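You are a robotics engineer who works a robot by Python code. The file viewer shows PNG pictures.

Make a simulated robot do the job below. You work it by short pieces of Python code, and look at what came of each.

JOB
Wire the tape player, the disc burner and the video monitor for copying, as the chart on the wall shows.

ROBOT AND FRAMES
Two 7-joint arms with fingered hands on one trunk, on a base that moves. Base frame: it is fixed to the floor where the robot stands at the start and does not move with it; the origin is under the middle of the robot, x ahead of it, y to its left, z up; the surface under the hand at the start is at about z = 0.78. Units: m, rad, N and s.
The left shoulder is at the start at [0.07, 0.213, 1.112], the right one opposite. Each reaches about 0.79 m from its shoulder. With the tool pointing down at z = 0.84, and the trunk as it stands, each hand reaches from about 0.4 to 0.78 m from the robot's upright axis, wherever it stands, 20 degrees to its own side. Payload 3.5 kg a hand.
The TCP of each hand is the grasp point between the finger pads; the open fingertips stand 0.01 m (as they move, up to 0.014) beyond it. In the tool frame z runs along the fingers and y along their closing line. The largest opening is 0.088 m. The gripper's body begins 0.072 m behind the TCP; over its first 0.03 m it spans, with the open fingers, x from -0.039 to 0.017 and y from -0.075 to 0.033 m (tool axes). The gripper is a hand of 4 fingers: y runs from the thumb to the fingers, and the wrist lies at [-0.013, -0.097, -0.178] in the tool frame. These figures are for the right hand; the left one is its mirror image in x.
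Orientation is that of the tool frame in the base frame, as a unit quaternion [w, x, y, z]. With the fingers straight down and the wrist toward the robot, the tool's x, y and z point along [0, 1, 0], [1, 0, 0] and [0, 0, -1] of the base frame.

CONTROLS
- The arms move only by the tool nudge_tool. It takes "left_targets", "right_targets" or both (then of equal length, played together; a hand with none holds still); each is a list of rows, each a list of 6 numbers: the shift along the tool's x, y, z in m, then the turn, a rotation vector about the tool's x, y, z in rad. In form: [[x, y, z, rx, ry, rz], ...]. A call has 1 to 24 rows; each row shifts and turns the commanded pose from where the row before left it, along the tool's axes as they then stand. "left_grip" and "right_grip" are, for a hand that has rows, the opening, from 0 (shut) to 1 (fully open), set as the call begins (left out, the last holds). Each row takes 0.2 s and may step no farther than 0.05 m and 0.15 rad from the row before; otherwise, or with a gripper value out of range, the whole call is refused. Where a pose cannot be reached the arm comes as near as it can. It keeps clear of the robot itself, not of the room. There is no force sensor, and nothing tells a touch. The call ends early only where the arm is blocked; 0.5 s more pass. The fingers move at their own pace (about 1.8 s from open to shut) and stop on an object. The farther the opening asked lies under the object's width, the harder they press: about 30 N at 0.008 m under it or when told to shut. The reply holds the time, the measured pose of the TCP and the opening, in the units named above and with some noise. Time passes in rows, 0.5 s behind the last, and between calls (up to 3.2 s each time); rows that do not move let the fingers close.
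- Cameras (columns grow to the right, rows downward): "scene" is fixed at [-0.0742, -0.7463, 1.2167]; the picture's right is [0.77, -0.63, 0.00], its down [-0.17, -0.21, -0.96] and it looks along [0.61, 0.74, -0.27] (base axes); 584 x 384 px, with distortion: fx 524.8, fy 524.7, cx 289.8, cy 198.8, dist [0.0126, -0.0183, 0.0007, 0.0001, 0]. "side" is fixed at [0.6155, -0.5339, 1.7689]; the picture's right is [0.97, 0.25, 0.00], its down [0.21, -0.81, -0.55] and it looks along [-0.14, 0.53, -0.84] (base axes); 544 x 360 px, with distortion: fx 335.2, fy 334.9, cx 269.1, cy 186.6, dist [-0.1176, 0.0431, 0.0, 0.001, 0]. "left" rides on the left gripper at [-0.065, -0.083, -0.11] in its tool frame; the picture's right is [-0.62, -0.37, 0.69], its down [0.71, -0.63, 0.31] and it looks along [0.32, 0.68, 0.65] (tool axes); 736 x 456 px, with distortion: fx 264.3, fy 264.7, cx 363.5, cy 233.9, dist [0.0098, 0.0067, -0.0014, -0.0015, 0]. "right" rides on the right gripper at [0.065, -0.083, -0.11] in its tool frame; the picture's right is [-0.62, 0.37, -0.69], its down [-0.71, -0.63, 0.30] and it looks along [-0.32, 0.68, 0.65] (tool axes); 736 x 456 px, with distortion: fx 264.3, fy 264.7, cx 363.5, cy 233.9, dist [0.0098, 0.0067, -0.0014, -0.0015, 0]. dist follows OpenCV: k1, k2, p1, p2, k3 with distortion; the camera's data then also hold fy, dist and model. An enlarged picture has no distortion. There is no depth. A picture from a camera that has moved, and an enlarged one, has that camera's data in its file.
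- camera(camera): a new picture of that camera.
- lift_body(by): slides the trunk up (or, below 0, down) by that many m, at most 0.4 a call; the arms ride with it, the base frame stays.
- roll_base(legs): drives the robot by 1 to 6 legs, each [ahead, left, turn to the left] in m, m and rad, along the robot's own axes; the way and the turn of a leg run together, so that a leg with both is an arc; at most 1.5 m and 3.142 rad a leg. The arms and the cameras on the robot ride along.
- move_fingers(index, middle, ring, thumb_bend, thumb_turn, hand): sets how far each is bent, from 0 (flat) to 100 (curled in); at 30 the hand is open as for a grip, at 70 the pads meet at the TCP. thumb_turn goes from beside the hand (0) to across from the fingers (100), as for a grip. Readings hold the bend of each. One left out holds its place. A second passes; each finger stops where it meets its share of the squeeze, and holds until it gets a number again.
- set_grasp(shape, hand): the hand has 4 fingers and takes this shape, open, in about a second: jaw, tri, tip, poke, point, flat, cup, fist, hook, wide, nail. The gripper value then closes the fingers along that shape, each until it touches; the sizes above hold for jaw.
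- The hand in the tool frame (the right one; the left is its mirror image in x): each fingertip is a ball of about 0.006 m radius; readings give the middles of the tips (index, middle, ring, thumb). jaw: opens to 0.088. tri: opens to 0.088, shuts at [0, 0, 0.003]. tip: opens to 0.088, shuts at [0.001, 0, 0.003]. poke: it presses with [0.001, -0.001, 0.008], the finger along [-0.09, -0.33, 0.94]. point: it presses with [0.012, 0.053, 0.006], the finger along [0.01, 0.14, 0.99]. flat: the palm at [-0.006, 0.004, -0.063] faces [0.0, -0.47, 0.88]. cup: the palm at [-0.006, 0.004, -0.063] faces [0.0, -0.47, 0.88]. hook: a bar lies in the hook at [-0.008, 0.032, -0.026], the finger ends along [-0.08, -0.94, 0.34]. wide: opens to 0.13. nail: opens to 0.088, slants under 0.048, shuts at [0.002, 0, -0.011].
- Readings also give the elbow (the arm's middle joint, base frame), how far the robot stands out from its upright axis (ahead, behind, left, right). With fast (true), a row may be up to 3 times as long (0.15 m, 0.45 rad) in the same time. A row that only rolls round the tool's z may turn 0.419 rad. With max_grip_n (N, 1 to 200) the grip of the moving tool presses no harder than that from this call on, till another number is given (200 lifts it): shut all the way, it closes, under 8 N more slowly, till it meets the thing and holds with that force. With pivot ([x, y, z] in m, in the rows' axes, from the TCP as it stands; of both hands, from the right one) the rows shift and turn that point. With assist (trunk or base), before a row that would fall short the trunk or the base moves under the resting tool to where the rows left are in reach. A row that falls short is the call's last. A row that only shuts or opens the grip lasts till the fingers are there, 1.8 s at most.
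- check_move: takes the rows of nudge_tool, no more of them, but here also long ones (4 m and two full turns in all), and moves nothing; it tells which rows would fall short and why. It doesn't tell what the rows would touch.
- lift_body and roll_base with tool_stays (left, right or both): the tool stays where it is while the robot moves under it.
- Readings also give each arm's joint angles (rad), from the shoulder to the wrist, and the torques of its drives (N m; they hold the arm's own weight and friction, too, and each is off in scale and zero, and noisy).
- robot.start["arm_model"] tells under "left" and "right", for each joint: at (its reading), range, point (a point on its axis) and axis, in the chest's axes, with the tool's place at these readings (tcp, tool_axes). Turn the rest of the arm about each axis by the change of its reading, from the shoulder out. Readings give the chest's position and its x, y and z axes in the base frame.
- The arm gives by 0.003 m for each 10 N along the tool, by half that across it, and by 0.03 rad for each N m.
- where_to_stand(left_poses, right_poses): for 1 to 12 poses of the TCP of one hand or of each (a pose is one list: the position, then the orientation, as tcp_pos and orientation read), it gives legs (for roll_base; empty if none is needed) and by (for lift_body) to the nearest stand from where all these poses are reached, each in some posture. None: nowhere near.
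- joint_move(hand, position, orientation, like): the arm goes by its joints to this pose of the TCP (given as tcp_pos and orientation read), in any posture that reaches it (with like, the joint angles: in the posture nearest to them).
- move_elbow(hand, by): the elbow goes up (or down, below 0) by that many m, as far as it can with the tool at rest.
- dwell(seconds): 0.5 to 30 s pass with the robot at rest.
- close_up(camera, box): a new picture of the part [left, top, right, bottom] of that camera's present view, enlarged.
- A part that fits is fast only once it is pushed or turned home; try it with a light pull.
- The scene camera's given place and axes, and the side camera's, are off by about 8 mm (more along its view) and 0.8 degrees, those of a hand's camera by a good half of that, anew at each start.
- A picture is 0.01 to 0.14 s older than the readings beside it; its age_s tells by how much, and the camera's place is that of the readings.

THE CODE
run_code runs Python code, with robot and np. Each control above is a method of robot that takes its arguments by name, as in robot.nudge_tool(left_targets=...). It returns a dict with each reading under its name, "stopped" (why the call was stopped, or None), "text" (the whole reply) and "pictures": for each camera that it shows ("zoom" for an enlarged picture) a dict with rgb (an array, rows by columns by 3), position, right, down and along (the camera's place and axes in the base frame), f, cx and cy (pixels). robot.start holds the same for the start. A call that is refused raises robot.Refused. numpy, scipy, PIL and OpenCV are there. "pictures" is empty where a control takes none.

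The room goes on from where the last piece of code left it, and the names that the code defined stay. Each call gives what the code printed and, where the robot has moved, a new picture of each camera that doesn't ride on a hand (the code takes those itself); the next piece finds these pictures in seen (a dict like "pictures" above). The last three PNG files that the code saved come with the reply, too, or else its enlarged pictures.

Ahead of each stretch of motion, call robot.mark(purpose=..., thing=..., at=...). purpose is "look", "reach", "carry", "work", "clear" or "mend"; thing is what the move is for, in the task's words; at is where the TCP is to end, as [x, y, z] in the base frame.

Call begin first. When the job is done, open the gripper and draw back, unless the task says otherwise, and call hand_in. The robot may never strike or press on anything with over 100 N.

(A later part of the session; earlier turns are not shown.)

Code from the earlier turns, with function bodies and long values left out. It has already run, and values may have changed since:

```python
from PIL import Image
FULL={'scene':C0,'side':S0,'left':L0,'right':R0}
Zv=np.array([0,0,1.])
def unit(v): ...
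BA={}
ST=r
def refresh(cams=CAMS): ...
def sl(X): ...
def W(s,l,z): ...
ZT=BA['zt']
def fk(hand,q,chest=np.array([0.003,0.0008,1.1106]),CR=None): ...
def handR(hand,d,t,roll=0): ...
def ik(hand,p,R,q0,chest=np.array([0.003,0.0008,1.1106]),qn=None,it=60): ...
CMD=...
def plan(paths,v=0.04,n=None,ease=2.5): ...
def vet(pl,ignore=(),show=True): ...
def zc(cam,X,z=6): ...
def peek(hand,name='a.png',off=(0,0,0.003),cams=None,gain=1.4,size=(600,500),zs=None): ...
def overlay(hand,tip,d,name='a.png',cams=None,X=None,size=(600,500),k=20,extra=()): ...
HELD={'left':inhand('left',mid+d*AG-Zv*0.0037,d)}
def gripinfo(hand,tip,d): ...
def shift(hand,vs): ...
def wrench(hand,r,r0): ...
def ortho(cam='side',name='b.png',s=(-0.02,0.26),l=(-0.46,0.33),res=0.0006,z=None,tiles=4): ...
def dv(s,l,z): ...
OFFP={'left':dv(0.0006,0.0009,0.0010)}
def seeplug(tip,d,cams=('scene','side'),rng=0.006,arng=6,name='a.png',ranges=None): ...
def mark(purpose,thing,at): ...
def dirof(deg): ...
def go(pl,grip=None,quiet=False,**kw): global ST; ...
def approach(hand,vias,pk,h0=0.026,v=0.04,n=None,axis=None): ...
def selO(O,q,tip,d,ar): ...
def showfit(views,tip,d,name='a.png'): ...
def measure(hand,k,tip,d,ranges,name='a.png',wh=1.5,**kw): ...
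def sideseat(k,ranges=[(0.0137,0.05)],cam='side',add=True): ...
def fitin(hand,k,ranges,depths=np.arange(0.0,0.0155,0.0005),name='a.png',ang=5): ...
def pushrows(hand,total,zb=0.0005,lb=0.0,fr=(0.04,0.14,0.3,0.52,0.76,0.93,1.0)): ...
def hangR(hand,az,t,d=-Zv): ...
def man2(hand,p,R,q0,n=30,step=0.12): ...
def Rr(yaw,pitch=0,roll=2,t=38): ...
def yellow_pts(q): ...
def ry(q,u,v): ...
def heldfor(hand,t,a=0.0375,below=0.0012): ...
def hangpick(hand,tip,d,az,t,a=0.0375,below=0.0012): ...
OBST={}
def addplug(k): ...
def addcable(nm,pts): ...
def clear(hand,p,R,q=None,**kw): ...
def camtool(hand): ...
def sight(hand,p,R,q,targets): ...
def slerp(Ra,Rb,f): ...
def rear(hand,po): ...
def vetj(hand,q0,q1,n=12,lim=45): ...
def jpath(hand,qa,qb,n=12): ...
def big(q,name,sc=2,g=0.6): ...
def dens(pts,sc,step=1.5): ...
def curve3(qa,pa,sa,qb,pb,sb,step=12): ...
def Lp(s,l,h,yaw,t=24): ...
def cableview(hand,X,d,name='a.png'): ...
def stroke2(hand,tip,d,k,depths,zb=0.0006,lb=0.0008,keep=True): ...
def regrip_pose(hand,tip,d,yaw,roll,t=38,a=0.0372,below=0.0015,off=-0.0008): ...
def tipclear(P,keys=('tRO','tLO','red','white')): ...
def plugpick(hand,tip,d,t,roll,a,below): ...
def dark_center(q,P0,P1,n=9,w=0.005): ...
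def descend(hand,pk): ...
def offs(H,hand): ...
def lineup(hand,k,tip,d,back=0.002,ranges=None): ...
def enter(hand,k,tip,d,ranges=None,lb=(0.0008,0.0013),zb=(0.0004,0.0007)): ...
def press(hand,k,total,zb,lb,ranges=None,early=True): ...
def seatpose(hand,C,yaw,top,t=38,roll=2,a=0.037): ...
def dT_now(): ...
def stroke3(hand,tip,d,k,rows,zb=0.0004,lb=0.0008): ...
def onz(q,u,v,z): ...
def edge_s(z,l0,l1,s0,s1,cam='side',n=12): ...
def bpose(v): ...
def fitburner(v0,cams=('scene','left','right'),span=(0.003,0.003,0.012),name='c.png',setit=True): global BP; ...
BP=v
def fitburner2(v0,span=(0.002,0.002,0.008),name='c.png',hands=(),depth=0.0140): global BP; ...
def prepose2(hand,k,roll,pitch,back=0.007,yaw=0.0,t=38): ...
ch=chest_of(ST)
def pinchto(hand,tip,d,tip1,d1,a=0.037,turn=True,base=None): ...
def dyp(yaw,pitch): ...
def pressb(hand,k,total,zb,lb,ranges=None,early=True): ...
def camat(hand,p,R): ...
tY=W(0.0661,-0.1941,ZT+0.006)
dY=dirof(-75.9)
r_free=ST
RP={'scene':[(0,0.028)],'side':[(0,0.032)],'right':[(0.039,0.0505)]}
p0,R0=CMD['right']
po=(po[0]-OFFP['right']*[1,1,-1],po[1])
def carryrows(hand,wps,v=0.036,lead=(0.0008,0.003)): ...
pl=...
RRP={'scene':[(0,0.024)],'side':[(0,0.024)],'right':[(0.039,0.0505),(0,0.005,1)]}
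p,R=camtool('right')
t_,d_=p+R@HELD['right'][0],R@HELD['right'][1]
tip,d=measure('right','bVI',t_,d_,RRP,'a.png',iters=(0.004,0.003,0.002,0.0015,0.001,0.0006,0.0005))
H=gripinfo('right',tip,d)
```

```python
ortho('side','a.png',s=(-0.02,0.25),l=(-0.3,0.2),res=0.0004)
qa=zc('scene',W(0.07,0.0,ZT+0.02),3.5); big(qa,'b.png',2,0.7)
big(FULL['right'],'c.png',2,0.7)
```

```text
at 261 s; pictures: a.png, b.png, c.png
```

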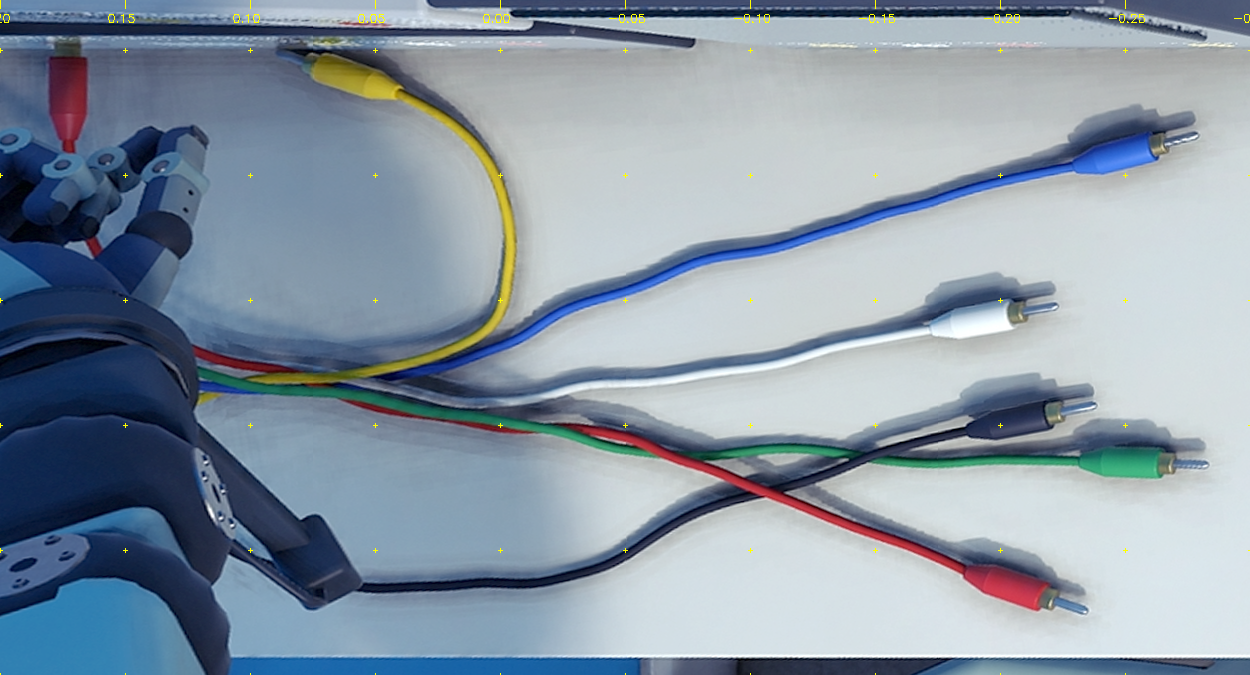

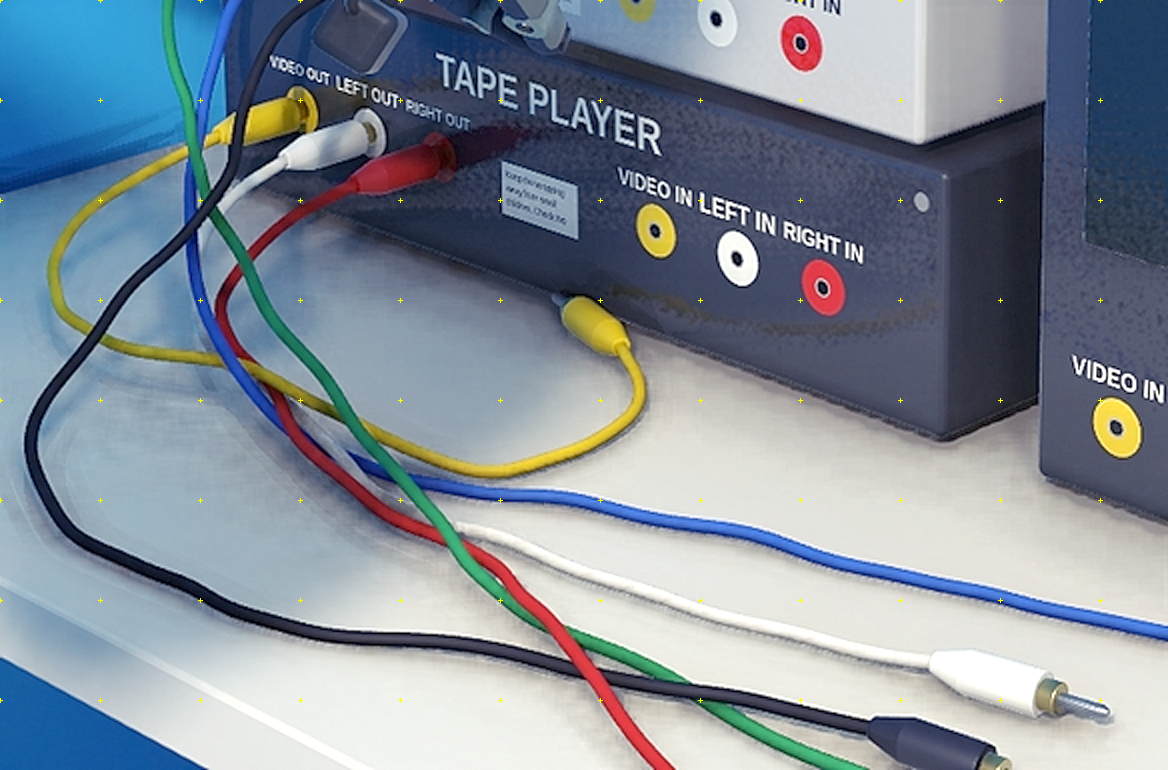

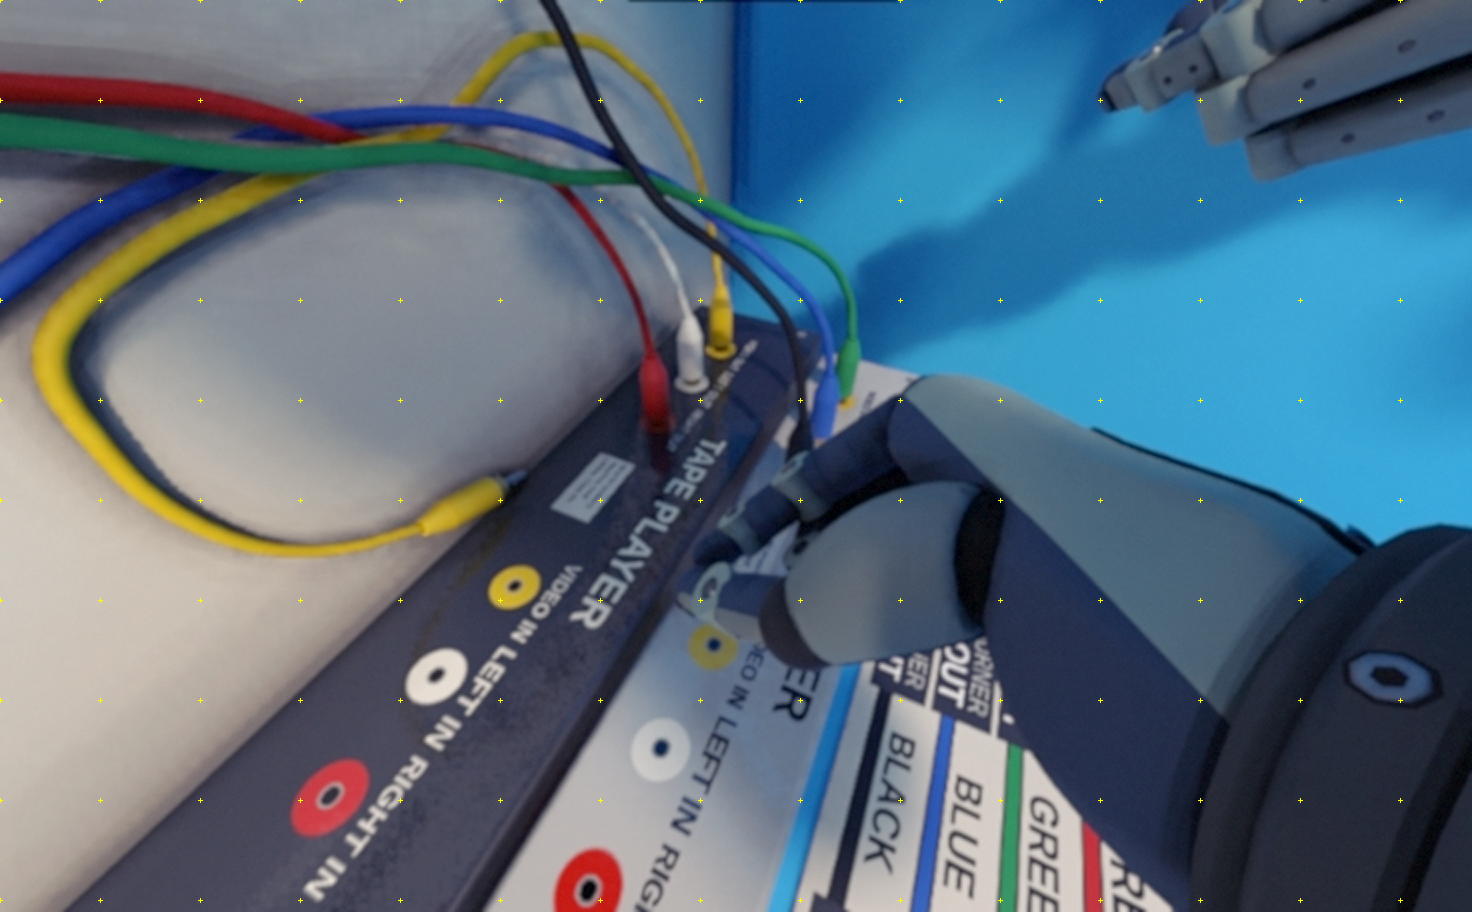

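```python
tY,dY=seeplug(W(0.0,0.089,ZT),dirof(70),cams=('side','right'),name='b.png',rng=0.006,arng=8,ranges={'side':[(0.012,0.052)],'right':[(0.005,0.052)]})
o=ortho('side',None,s=(-0.01,0.14),l=(-0.04,0.12),res=0.00015,z=ZT+0.003,tiles=1); Image.fromarray(o).save('a.png')
print(sl(tY-dY*0.0515))
def Rp(s,l,h,yaw,t=38,roll=2): 
    R=handR('right',dirof(yaw),t,roll); return (W(s,l,ZT+h)-R@np.array([0,-0.001,0.004]),R)
for t in (38,43,46):
    po=Rp(0.012,0.018,0.008,0,t); q=ik('right',*po,np.array(ST['right_joint angles']),ch)[0]; print(t,q.round(2),{k:c for k,c in clear('right',*po,q,chest=ch).items() if c[0]<30})
```

```text
plug tip [0.0011 0.0873 0.7868] yaw 71.7 moved [-2.  -0.3  1.7] score 4.20
[0.0173 0.0384 0.7868]
38 [ 1.8  -0.11  0.48  1.33 -0.19  0.1  -1.8 ] {'tape': (3, 9), 'burner': (28, 13), 'table': (4, 0)}
43 [ 1.8  -0.11  0.46  1.37 -0.23  0.21 -1.86] {'tape': (5, 0), 'table': (4, 0)}
46 [ 1.8  -0.11  0.45  1.4  -0.26  0.28 -1.9 ] {'tape': (5, 1), 'table': (4, 0)}
at 261 s; pictures: b.png, a.png
```

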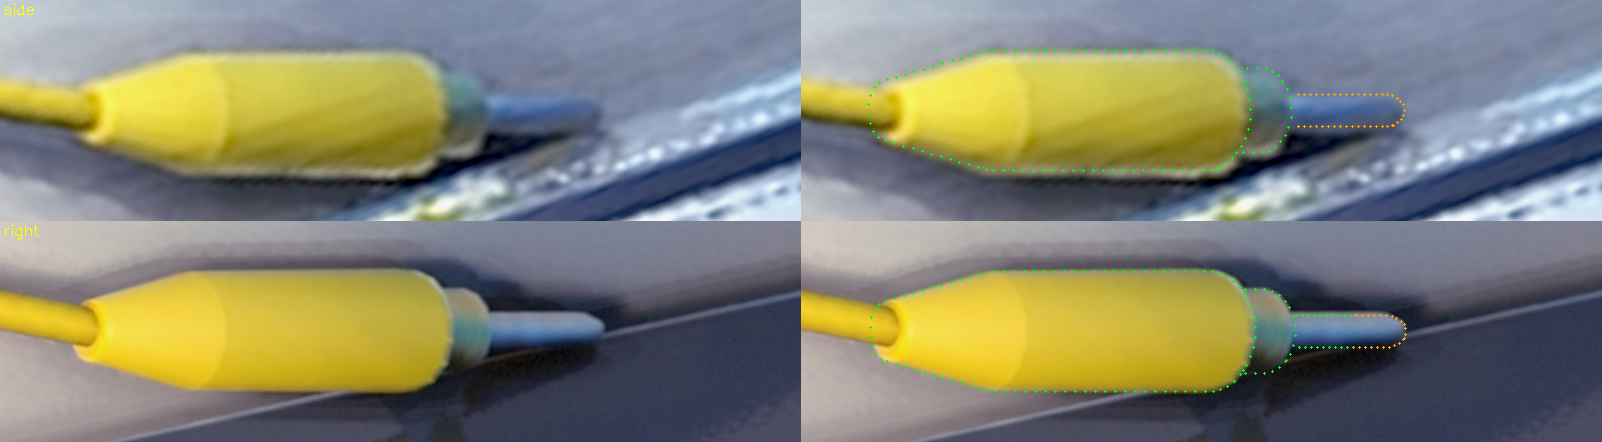

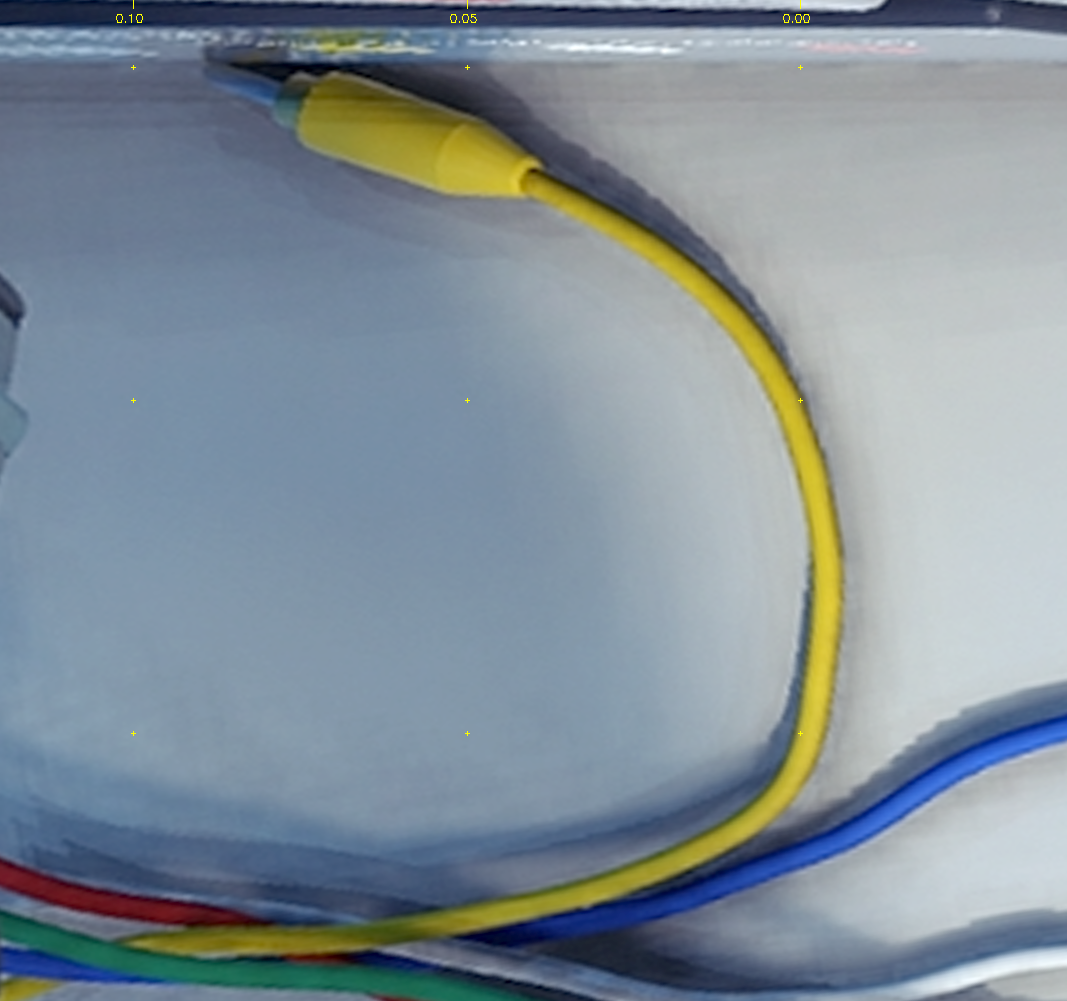

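```python
dn=Rp(0.012,0.015,0.0082,0,44)
pl={'right':approach('right',[(W(0.03,0.028,ZT+0.07),slerp(CMD['right'][1],dn[1],0.6))],dn,h0=0.02,v=0.03)}; vet(pl)
mark('mend','yellow cable plug, out from the tape player',dn[0]+dv(0.062,0.012,0))
go(pl)
refresh(); peek('right','a.png')
```

```text
right 8 rows; ikerr 0.0001 q [ 1.81 -0.1   0.46  1.4  -0.24  0.24 -1.88] {'tape': (5, 1, 4), 'burner': (13, 9, 3), 'table': (4, 0, 7)} | ['every row is in reach']
right slz [0.014  0.0158 0.7902] dev mm [-0.8 -0.3 -1.6] rot [-0.007 -0.003  0.001] gap 0.0001 idx [ 0.0031 -0.0077 -0.0006] th [-0.0049  0.0032 -0.0018] 
   q [1.813, -0.096, 0.461, 1.414, -0.239, 0.251, -1.89] elbow [ 0.267 -0.212  1.156] tq [15.25, 0.88, 3.3, -3.09, -1.03, 0.39, -0.02]
clock 263.2 chest [0.0038, 0.0008, 1.1121] stopped None
at 263 s; pictures: scene, side, a.png
```

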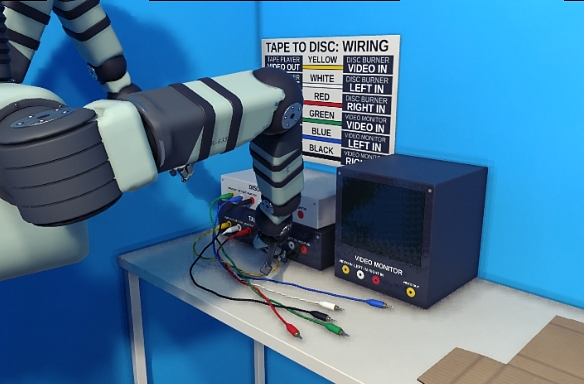

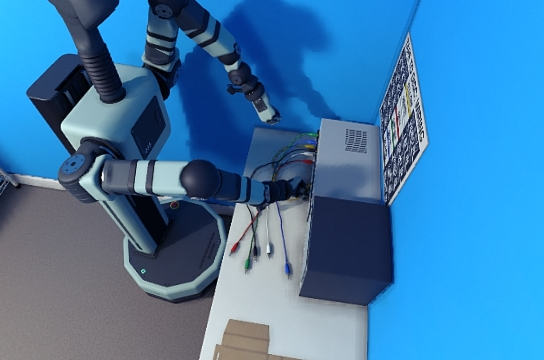

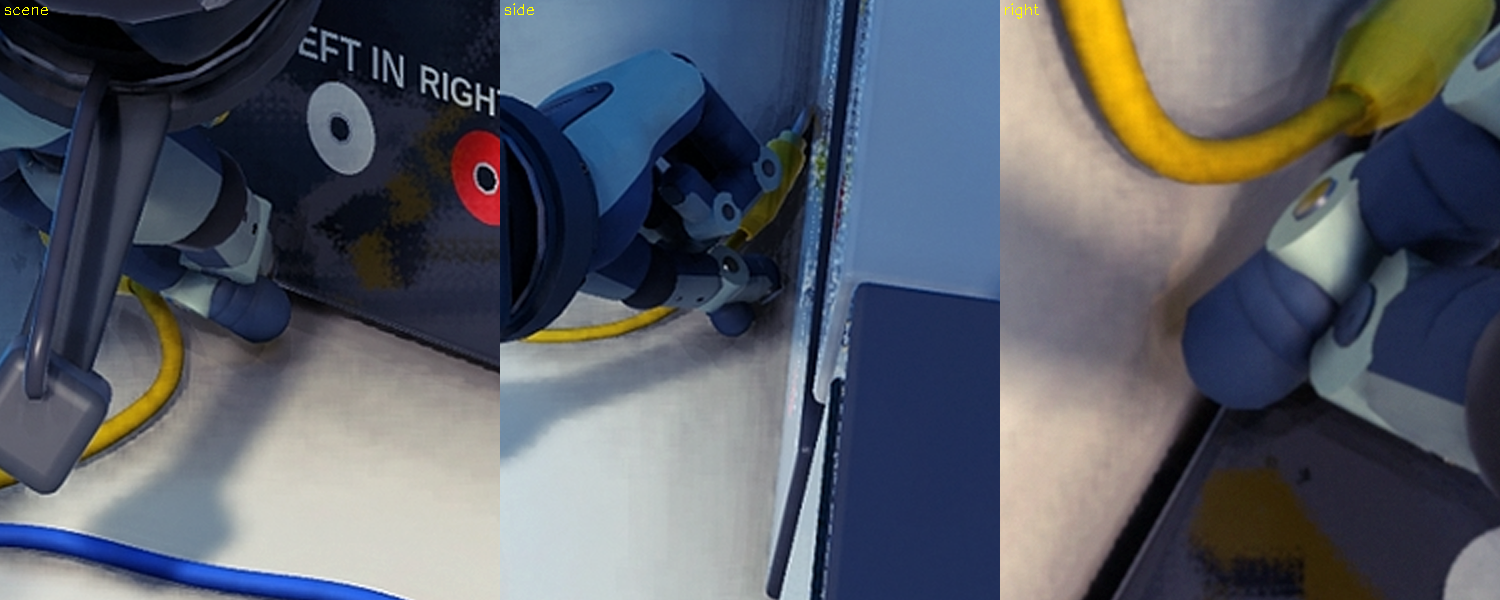

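```python
pl=shift('right',[dv(0.004,0.005,0.0005),dv(0.014,0.012,0.0008),dv(0.029,0.017,0.0008),dv(0.044,0.02,0.0008),dv(0.053,0.021,0.0008)]); vet(pl)
go(pl); refresh(); peek('right','a.png'); ortho('side','b.png',s=(-0.02,0.25),l=(-0.3,0.2),res=0.0004); big(FULL['right'],'c.png',2,0.7)
```

```text
right 5 rows; ikerr 0.0000 q [ 1.87 -0.12  0.5   1.62 -0.2   0.42 -1.88] {'tape': (9, 0, 0), 'burner': (36, 9, 0), 'table': (4, 0, 0), 'black': (30, 4, 4), 'blue': (22, 5, 4), 'green': (27, 5, 4)} | ['every row is in reach']
right slz [0.07   0.0369 0.7926] dev mm [ 2.2 -0.2 -0. ] rot [-0.006 -0.003  0.001] gap 0.0001 idx [ 0.0035 -0.0069 -0.0002] th [-0.0059  0.003  -0.0005] 
   q [1.869, -0.115, 0.51, 1.637, -0.194, 0.44, -1.888] elbow [ 0.269 -0.202  1.173] tq [13.14, 1.08, 3.18, -2.39, -0.97, 0.33, 0.03]
clock 264.8 chest [0.004, 0.0001, 1.1142] stopped None
at 271 s; pictures: scene, side, a.png, b.png, c.png
```

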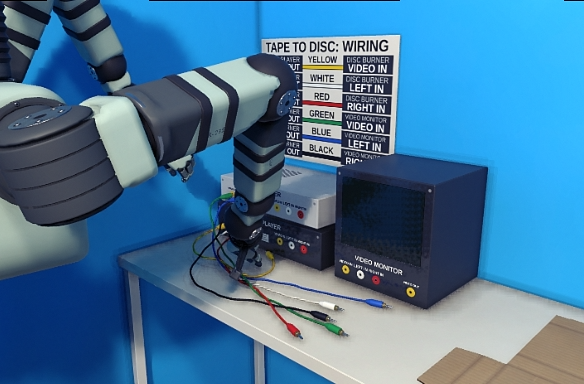

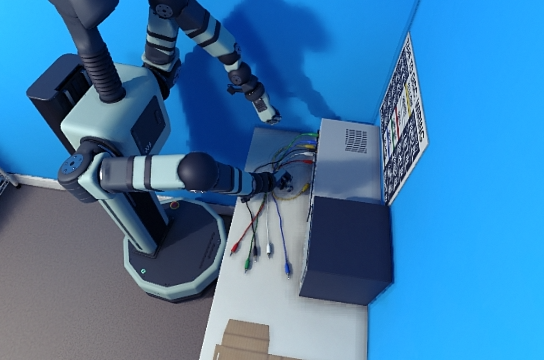

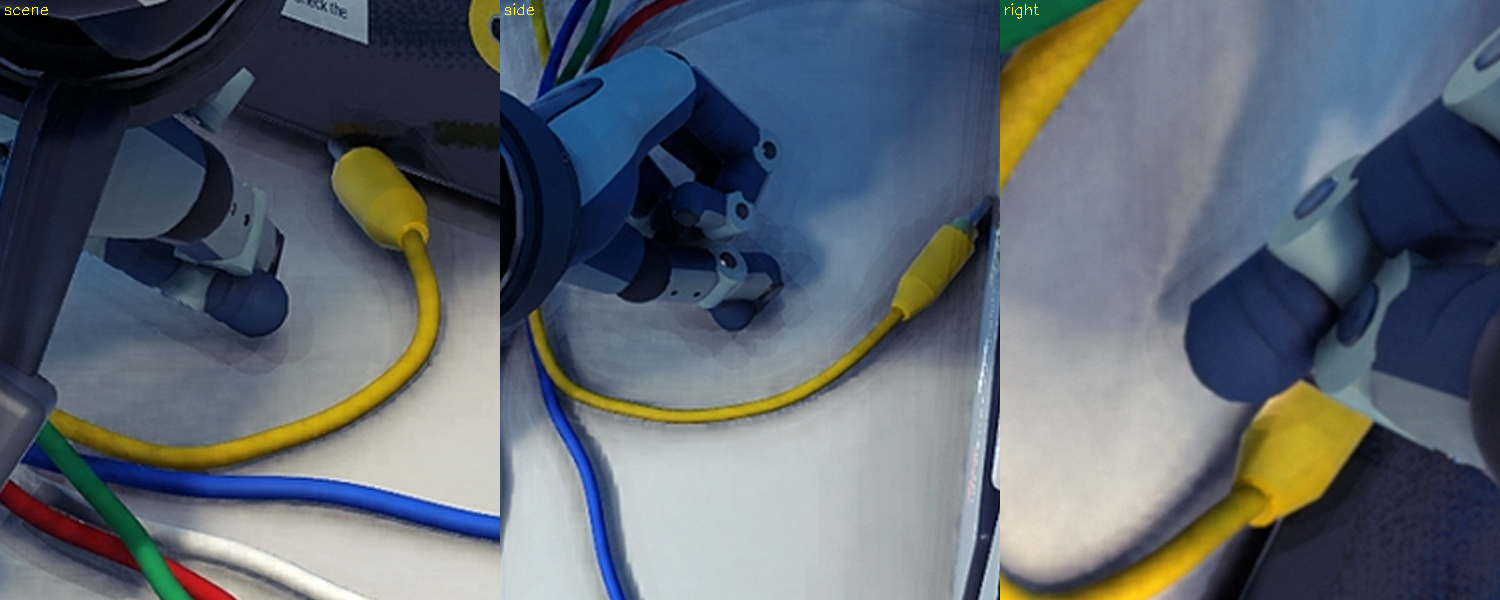

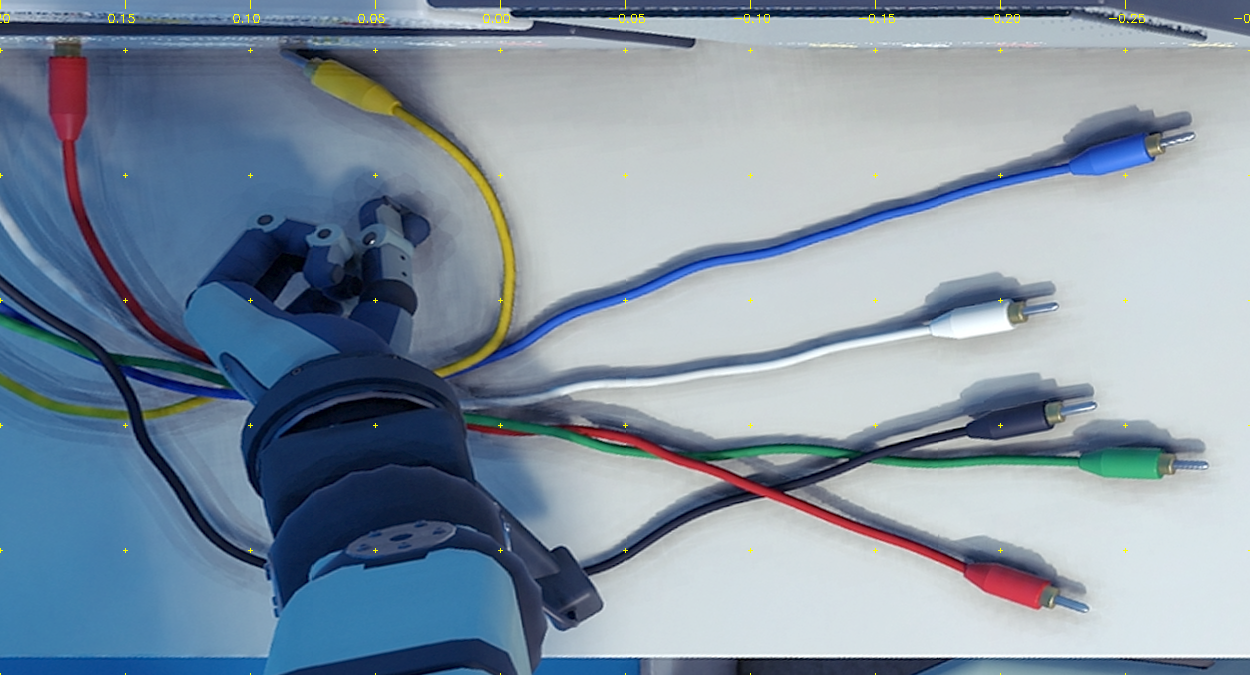

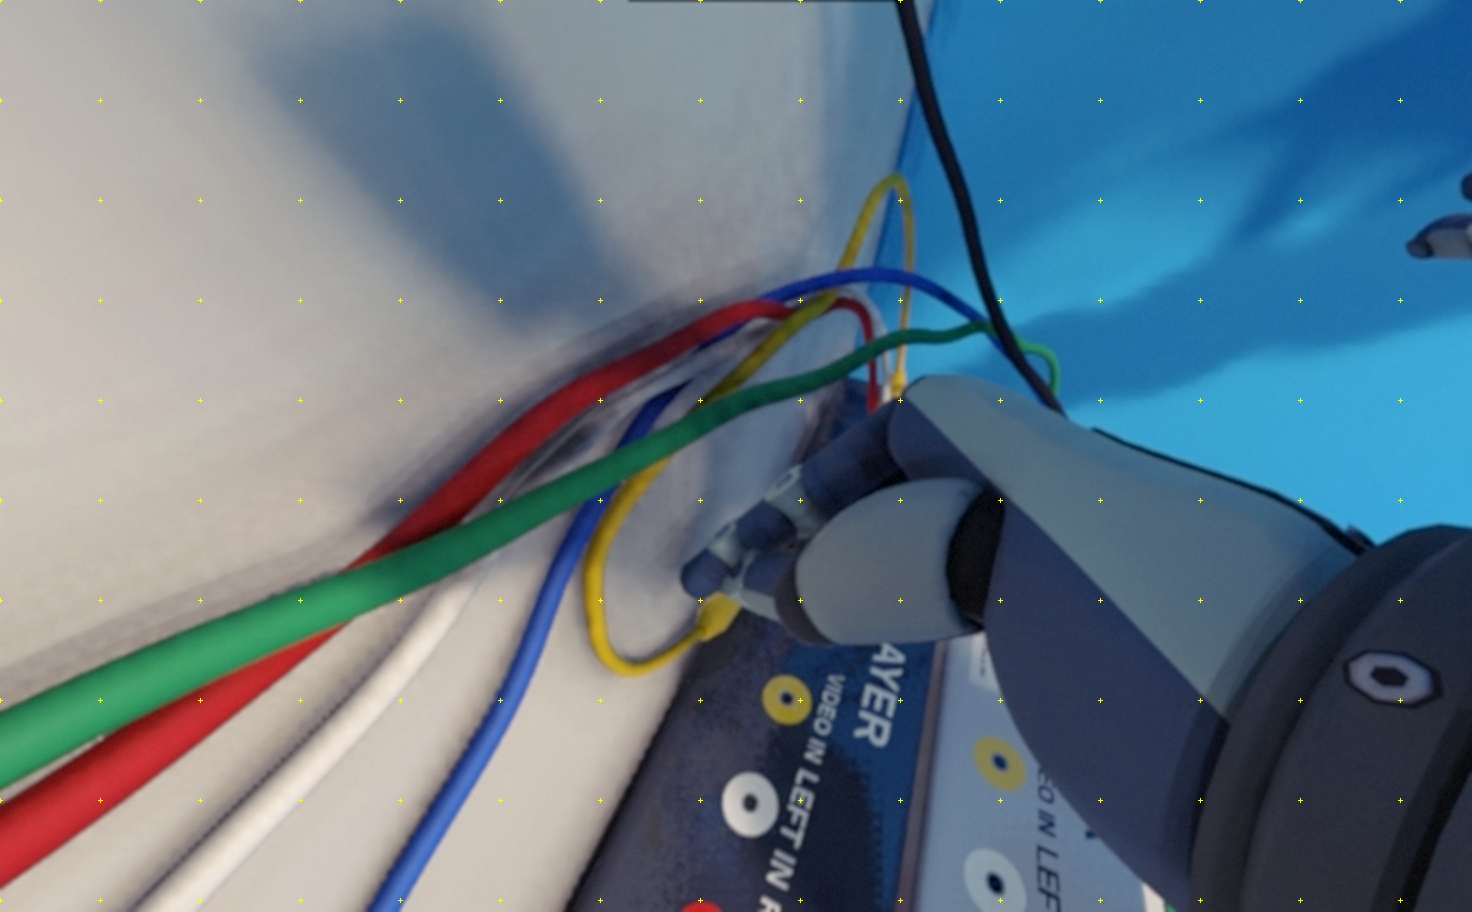

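```python
tY,dY=seeplug(W(0.001,0.086,ZT),dirof(65),cams=('side','scene'),name='b.png',rng=0.005,arng=8,ranges={'side':[(0.012,0.052)],'scene':[(0.018,0.052)]})
G=sl(tY-dY*0.046); print(G)
for yaw,t,roll in ((35,42,4),(42,42,4),(48,42,8),(42,38,4)):
    po=Rp(G[0]+0.0012,G[1]+0.001,0.0075,yaw,t,roll); q,e=ik('right',*po,np.array(ST['right_joint angles']),ch); print(yaw,t,roll,round(e,4),q.round(2),sl(fk('right',q,ch)[2][3]).round(3),{k:c for k,c in clear('right',*po,q,chest=ch).items() if c[0]<30})
```

```text
plug tip [0.0004 0.0858 0.7868] yaw 63.0 moved [ 0.1  0.3 -2. ] score 4.86
[0.0213 0.0448 0.7868]
35 42 4 0.0 [ 1.65 -0.12  0.38  0.97 -0.56 -0.45 -2.14] [ 0.263 -0.206  1.11 ] {'tape': (7, 1), 'burner': (21, 18), 'monitor': (28, 19), 'table': (3, 0)}
42 42 4 0.0 [ 1.57 -0.12  0.4   0.8  -0.61 -0.64 -2.17] [ 0.264 -0.205  1.088] {'tape': (6, 1), 'burner': (12, 18), 'monitor': (11, 19), 'table': (3, 0)}
48 42 8 0.0 [ 1.56 -0.15  0.39  0.73 -0.62 -0.73 -2.23] [ 0.265 -0.198  1.083] {'tape': (5, 1), 'burner': (8, 19), 'monitor': (7, 19), 'table': (1, 0)}
42 38 4 0.0001 [ 1.57 -0.14  0.43  0.75 -0.56 -0.72 -2.13] [ 0.265 -0.199  1.086] {'tape': (6, 1), 'burner': (7, 18), 'monitor': (8, 19), 'table': (3, 0)}
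at 273 s; pictures: b.png
```

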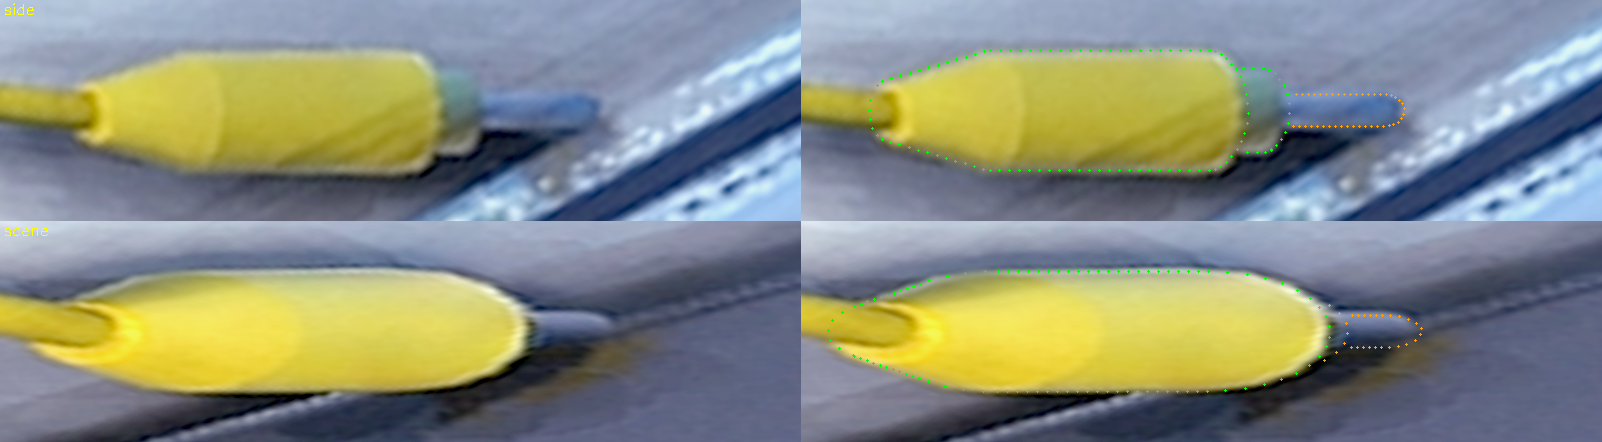

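```python
dn=Rp(G[0]+0.0012,G[1]+0.0012,0.0073,36,42,2)
p0,R0=CMD['right']
pl={'right':approach('right',[(p0+dv(-0.015,0.002,0.018),slerp(R0,dn[1],0.4))],dn,h0=0.016,v=0.038)}; vet(pl); print(np.array([sl(p) for p,R in pl['right']]).round(3))
mark('mend','yellow cable plug, out from the tape player',dn[0])
go(pl,grip={'right':0.2})
refresh(); overlay('right',tY,dY,'a.png',X=tY-dY*0.04); H=gripinfo('right',tY,dY)
```

```text
right 11 rows; ikerr 0.0001 q [ 1.62 -0.1   0.41  0.93 -0.57 -0.5  -2.15] {'tape': (7, 1, 7), 'burner': (18, 18, 7), 'monitor': (21, 19, 7), 'table': (3, 0, 10), 'black': (31, 4, 0), 'blue': (24, 5, 0), 'green': (29, 5, 0)} | ['every row is in reach']
[[0.066 0.037 0.795]
 [0.062 0.038 0.802]
 [0.056 0.039 0.809]
 [0.049 0.04  0.812]
 [0.042 0.041 0.815]
 [0.034 0.043 0.817]
 [0.027 0.045 0.819]
 [0.025 0.045 0.807]
 [0.025 0.045 0.8  ]
 [0.025 0.045 0.794]
 [0.025 0.045 0.791]]
right slz [0.0271 0.0451 0.7896] dev mm [ 1.8 -0.2 -1.4] rot [-0.005 -0.004 -0.001] gap 0.0186 idx [-0.0002  0.0147  0.0027] th [ 0.0002 -0.0153  0.0018] 
   q [1.642, -0.106, 0.391, 0.962, -0.585, -0.475, -2.138] elbow [ 0.262 -0.212  1.106] tq [15.54, -0.82, 2.94, -3.9, -0.97, 0.11, 0.03]
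clock 278.3 chest [0.0043, 0.0001, 1.1141] stopped None
in hand [-32.3937  17.1047  29.8941] [-0.6756  0.4545  0.5805]
   index a 38.6 up -0.4 lat 17.0 r 17.0
   thumb a 53.1 up 0.1 lat -9.3 r 9.3
at 278 s; pictures: scene, side, a.png
```

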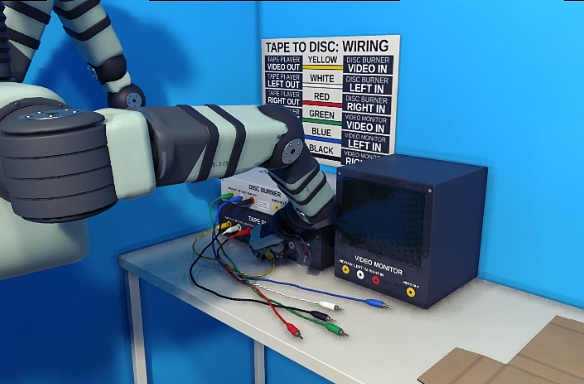

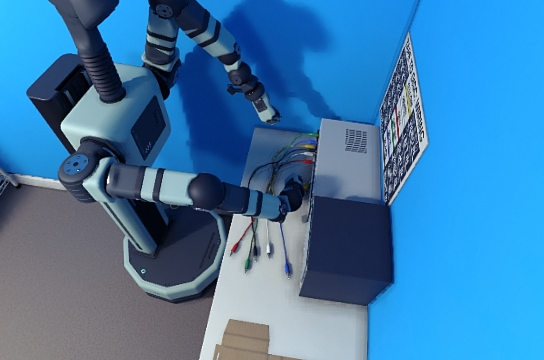

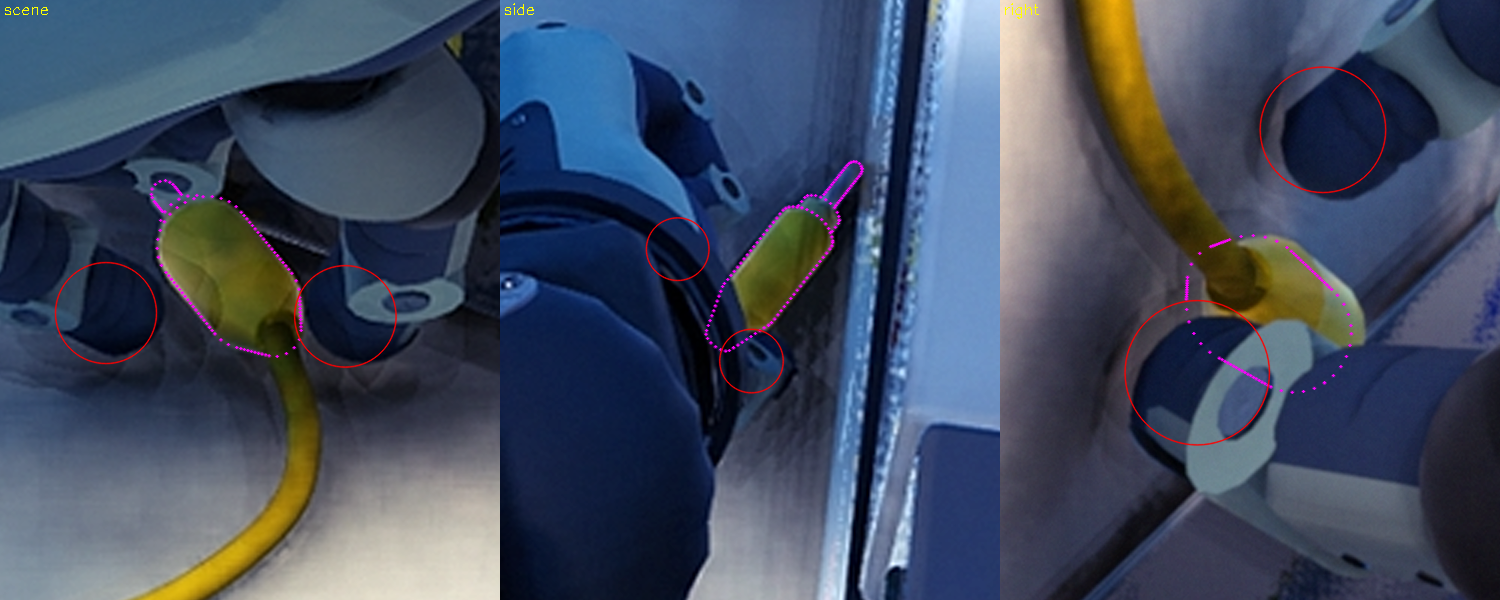

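```python
pl=shift('right',[dv(0.002,0.003,-0.0003),dv(0.007,0.010,-0.0006),dv(0.0105,0.017,-0.0008),dv(0.011,0.020,-0.0008)]); vet(pl)
go(pl); refresh()
tY2,dY2=seeplug(W(0.001,0.088,ZT),dirof(42),cams=('side','scene','right'),name='b.png',rng=0.008,arng=14,ranges={'side':[(0.0,0.03)],'scene':[(0.03,0.052)],'right':[(0.04,0.052)]})
overlay('right',tY2,dY2,'a.png',X=tY2-dY2*0.035); H=gripinfo('right',tY2,dY2)
```

```text
right 4 rows; ikerr 0.0001 q [ 1.64 -0.14  0.4   0.98 -0.57 -0.44 -2.13] {'tape': (9, 1, 0), 'burner': (20, 18, 0), 'monitor': (24, 19, 0), 'table': (2, 0, 1), 'blue': (36, 5, 3)} | ['every row is in reach']
right slz [0.0394 0.0648 0.7896] dev mm [ 3.  -0.6 -0.6] rot [-0.005 -0.004 -0.001] gap 0.0187 idx [-0.0002  0.0147  0.0027] th [-0.0002 -0.016   0.0022] 
   q [1.667, -0.143, 0.391, 1.018, -0.567, -0.415, -2.131] elbow [ 0.264 -0.199  1.113] tq [15.04, 0.11, 2.9, -3.69, -1.07, 0.08, 0.04]
clock 279.5 chest [0.0043, 0.0001, 1.1141] stopped None
plug tip [0.006  0.101  0.7868] yaw 56.6 moved [ 5.8  6.5 14.6] score 2.95
in hand [-34.7631  10.5655  32.1356] [-0.7075  0.3514  0.6132]
   index a 41.0 up -0.4 lat 19.8 r 19.8
   thumb a 52.1 up -0.0 lat -8.8 r 8.8
at 280 s; pictures: scene, side, b.png, a.png
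```

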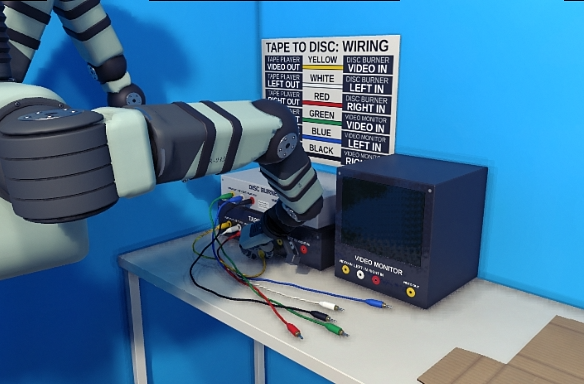

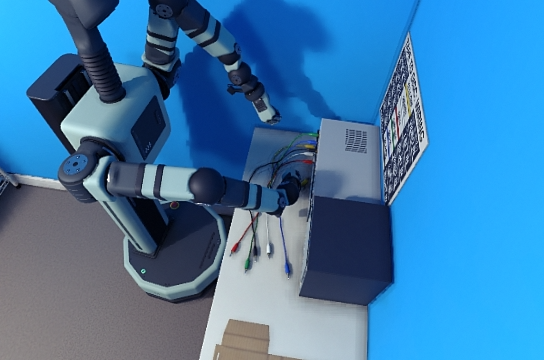

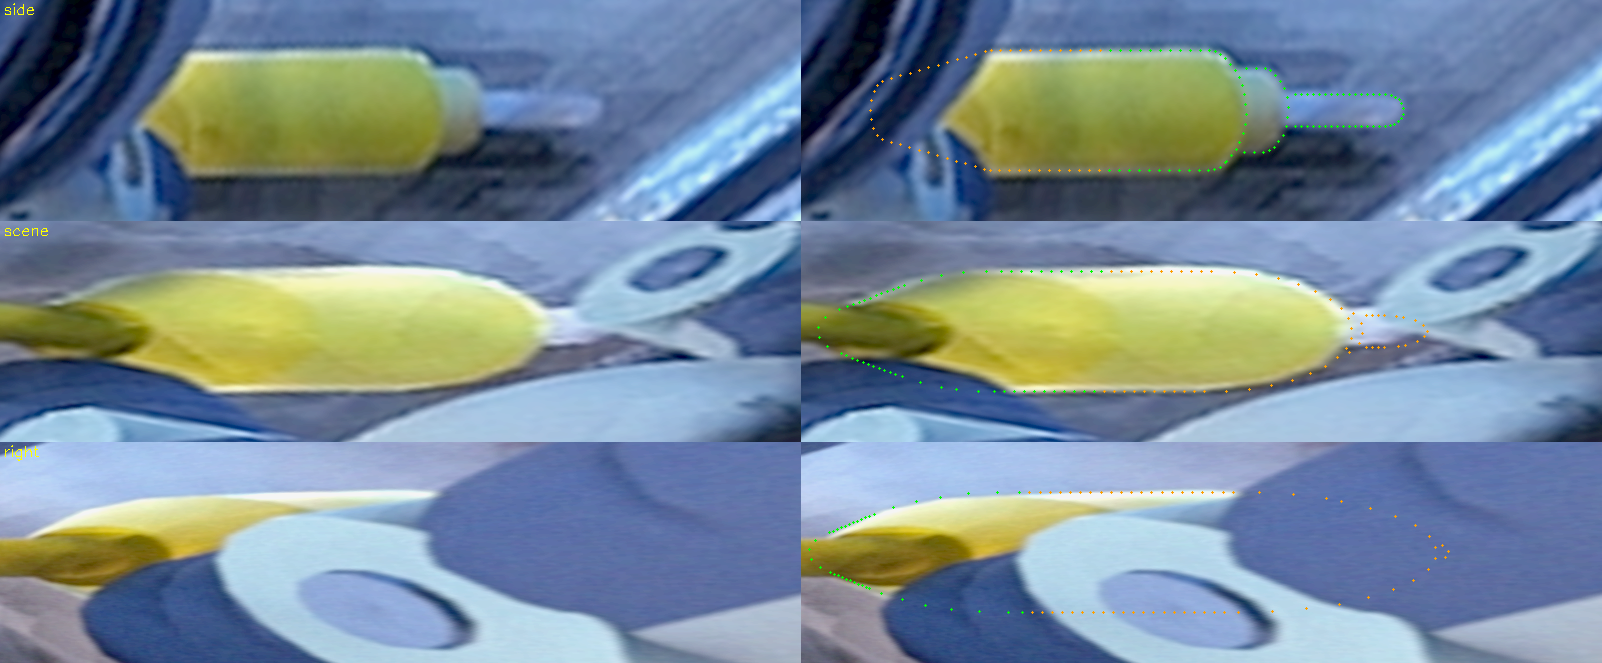

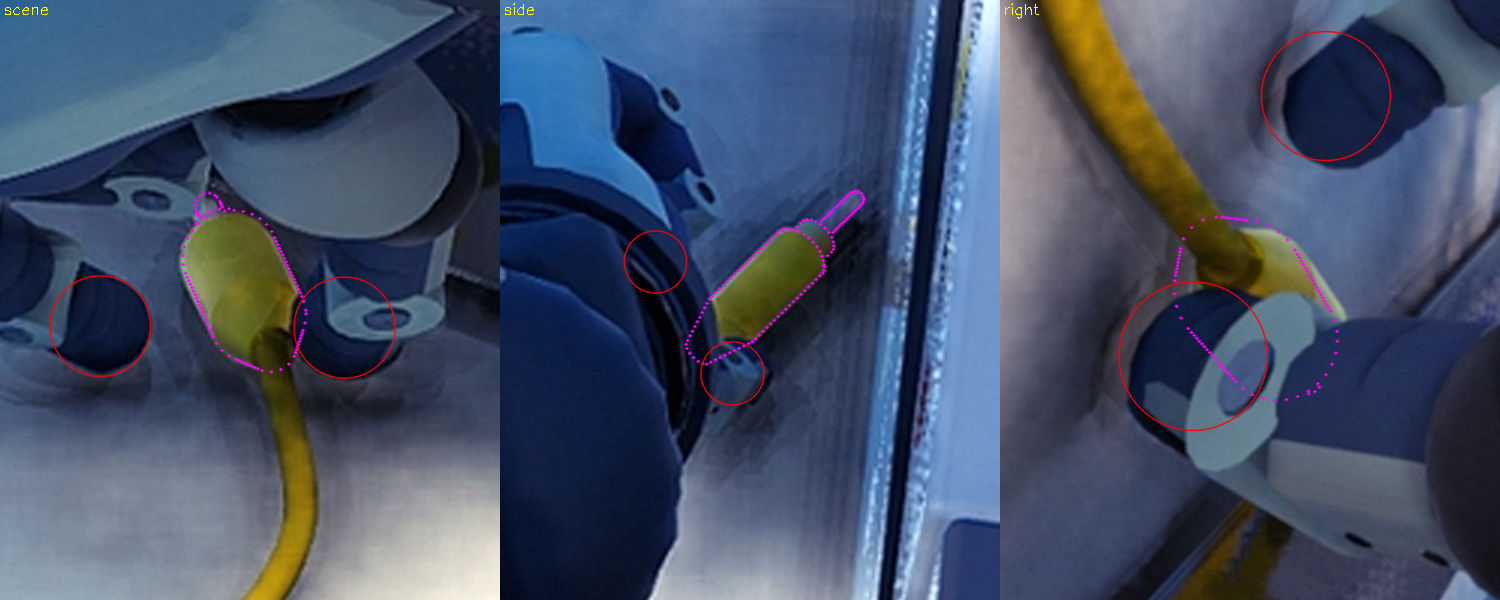

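```python
go(shift('right',[dv(-0.003,-0.0006,0.0002),dv(-0.0055,-0.001,0.0004)]),grip={'right':0.0},max_grip_n=4)
refresh(); peek('right','a.png')
```

```text
right slz [0.0314 0.0651 0.7903] dev mm [ 0.6  0.7 -0.3] rot [-0.005 -0.004 -0.001] gap 0.0049 idx [0.001  0.0095 0.0035] th [-0.0004 -0.009   0.0031] 
   q [1.646, -0.143, 0.396, 0.967, -0.569, -0.447, -2.122] elbow [ 0.266 -0.198  1.107] tq [15.69, -0.52, 2.45, -3.22, -0.84, 0.2, 0.01]
clock 280.5 chest [0.0041, 0.0001, 1.1142] stopped None
at 280 s; pictures: scene, side, a.png
```

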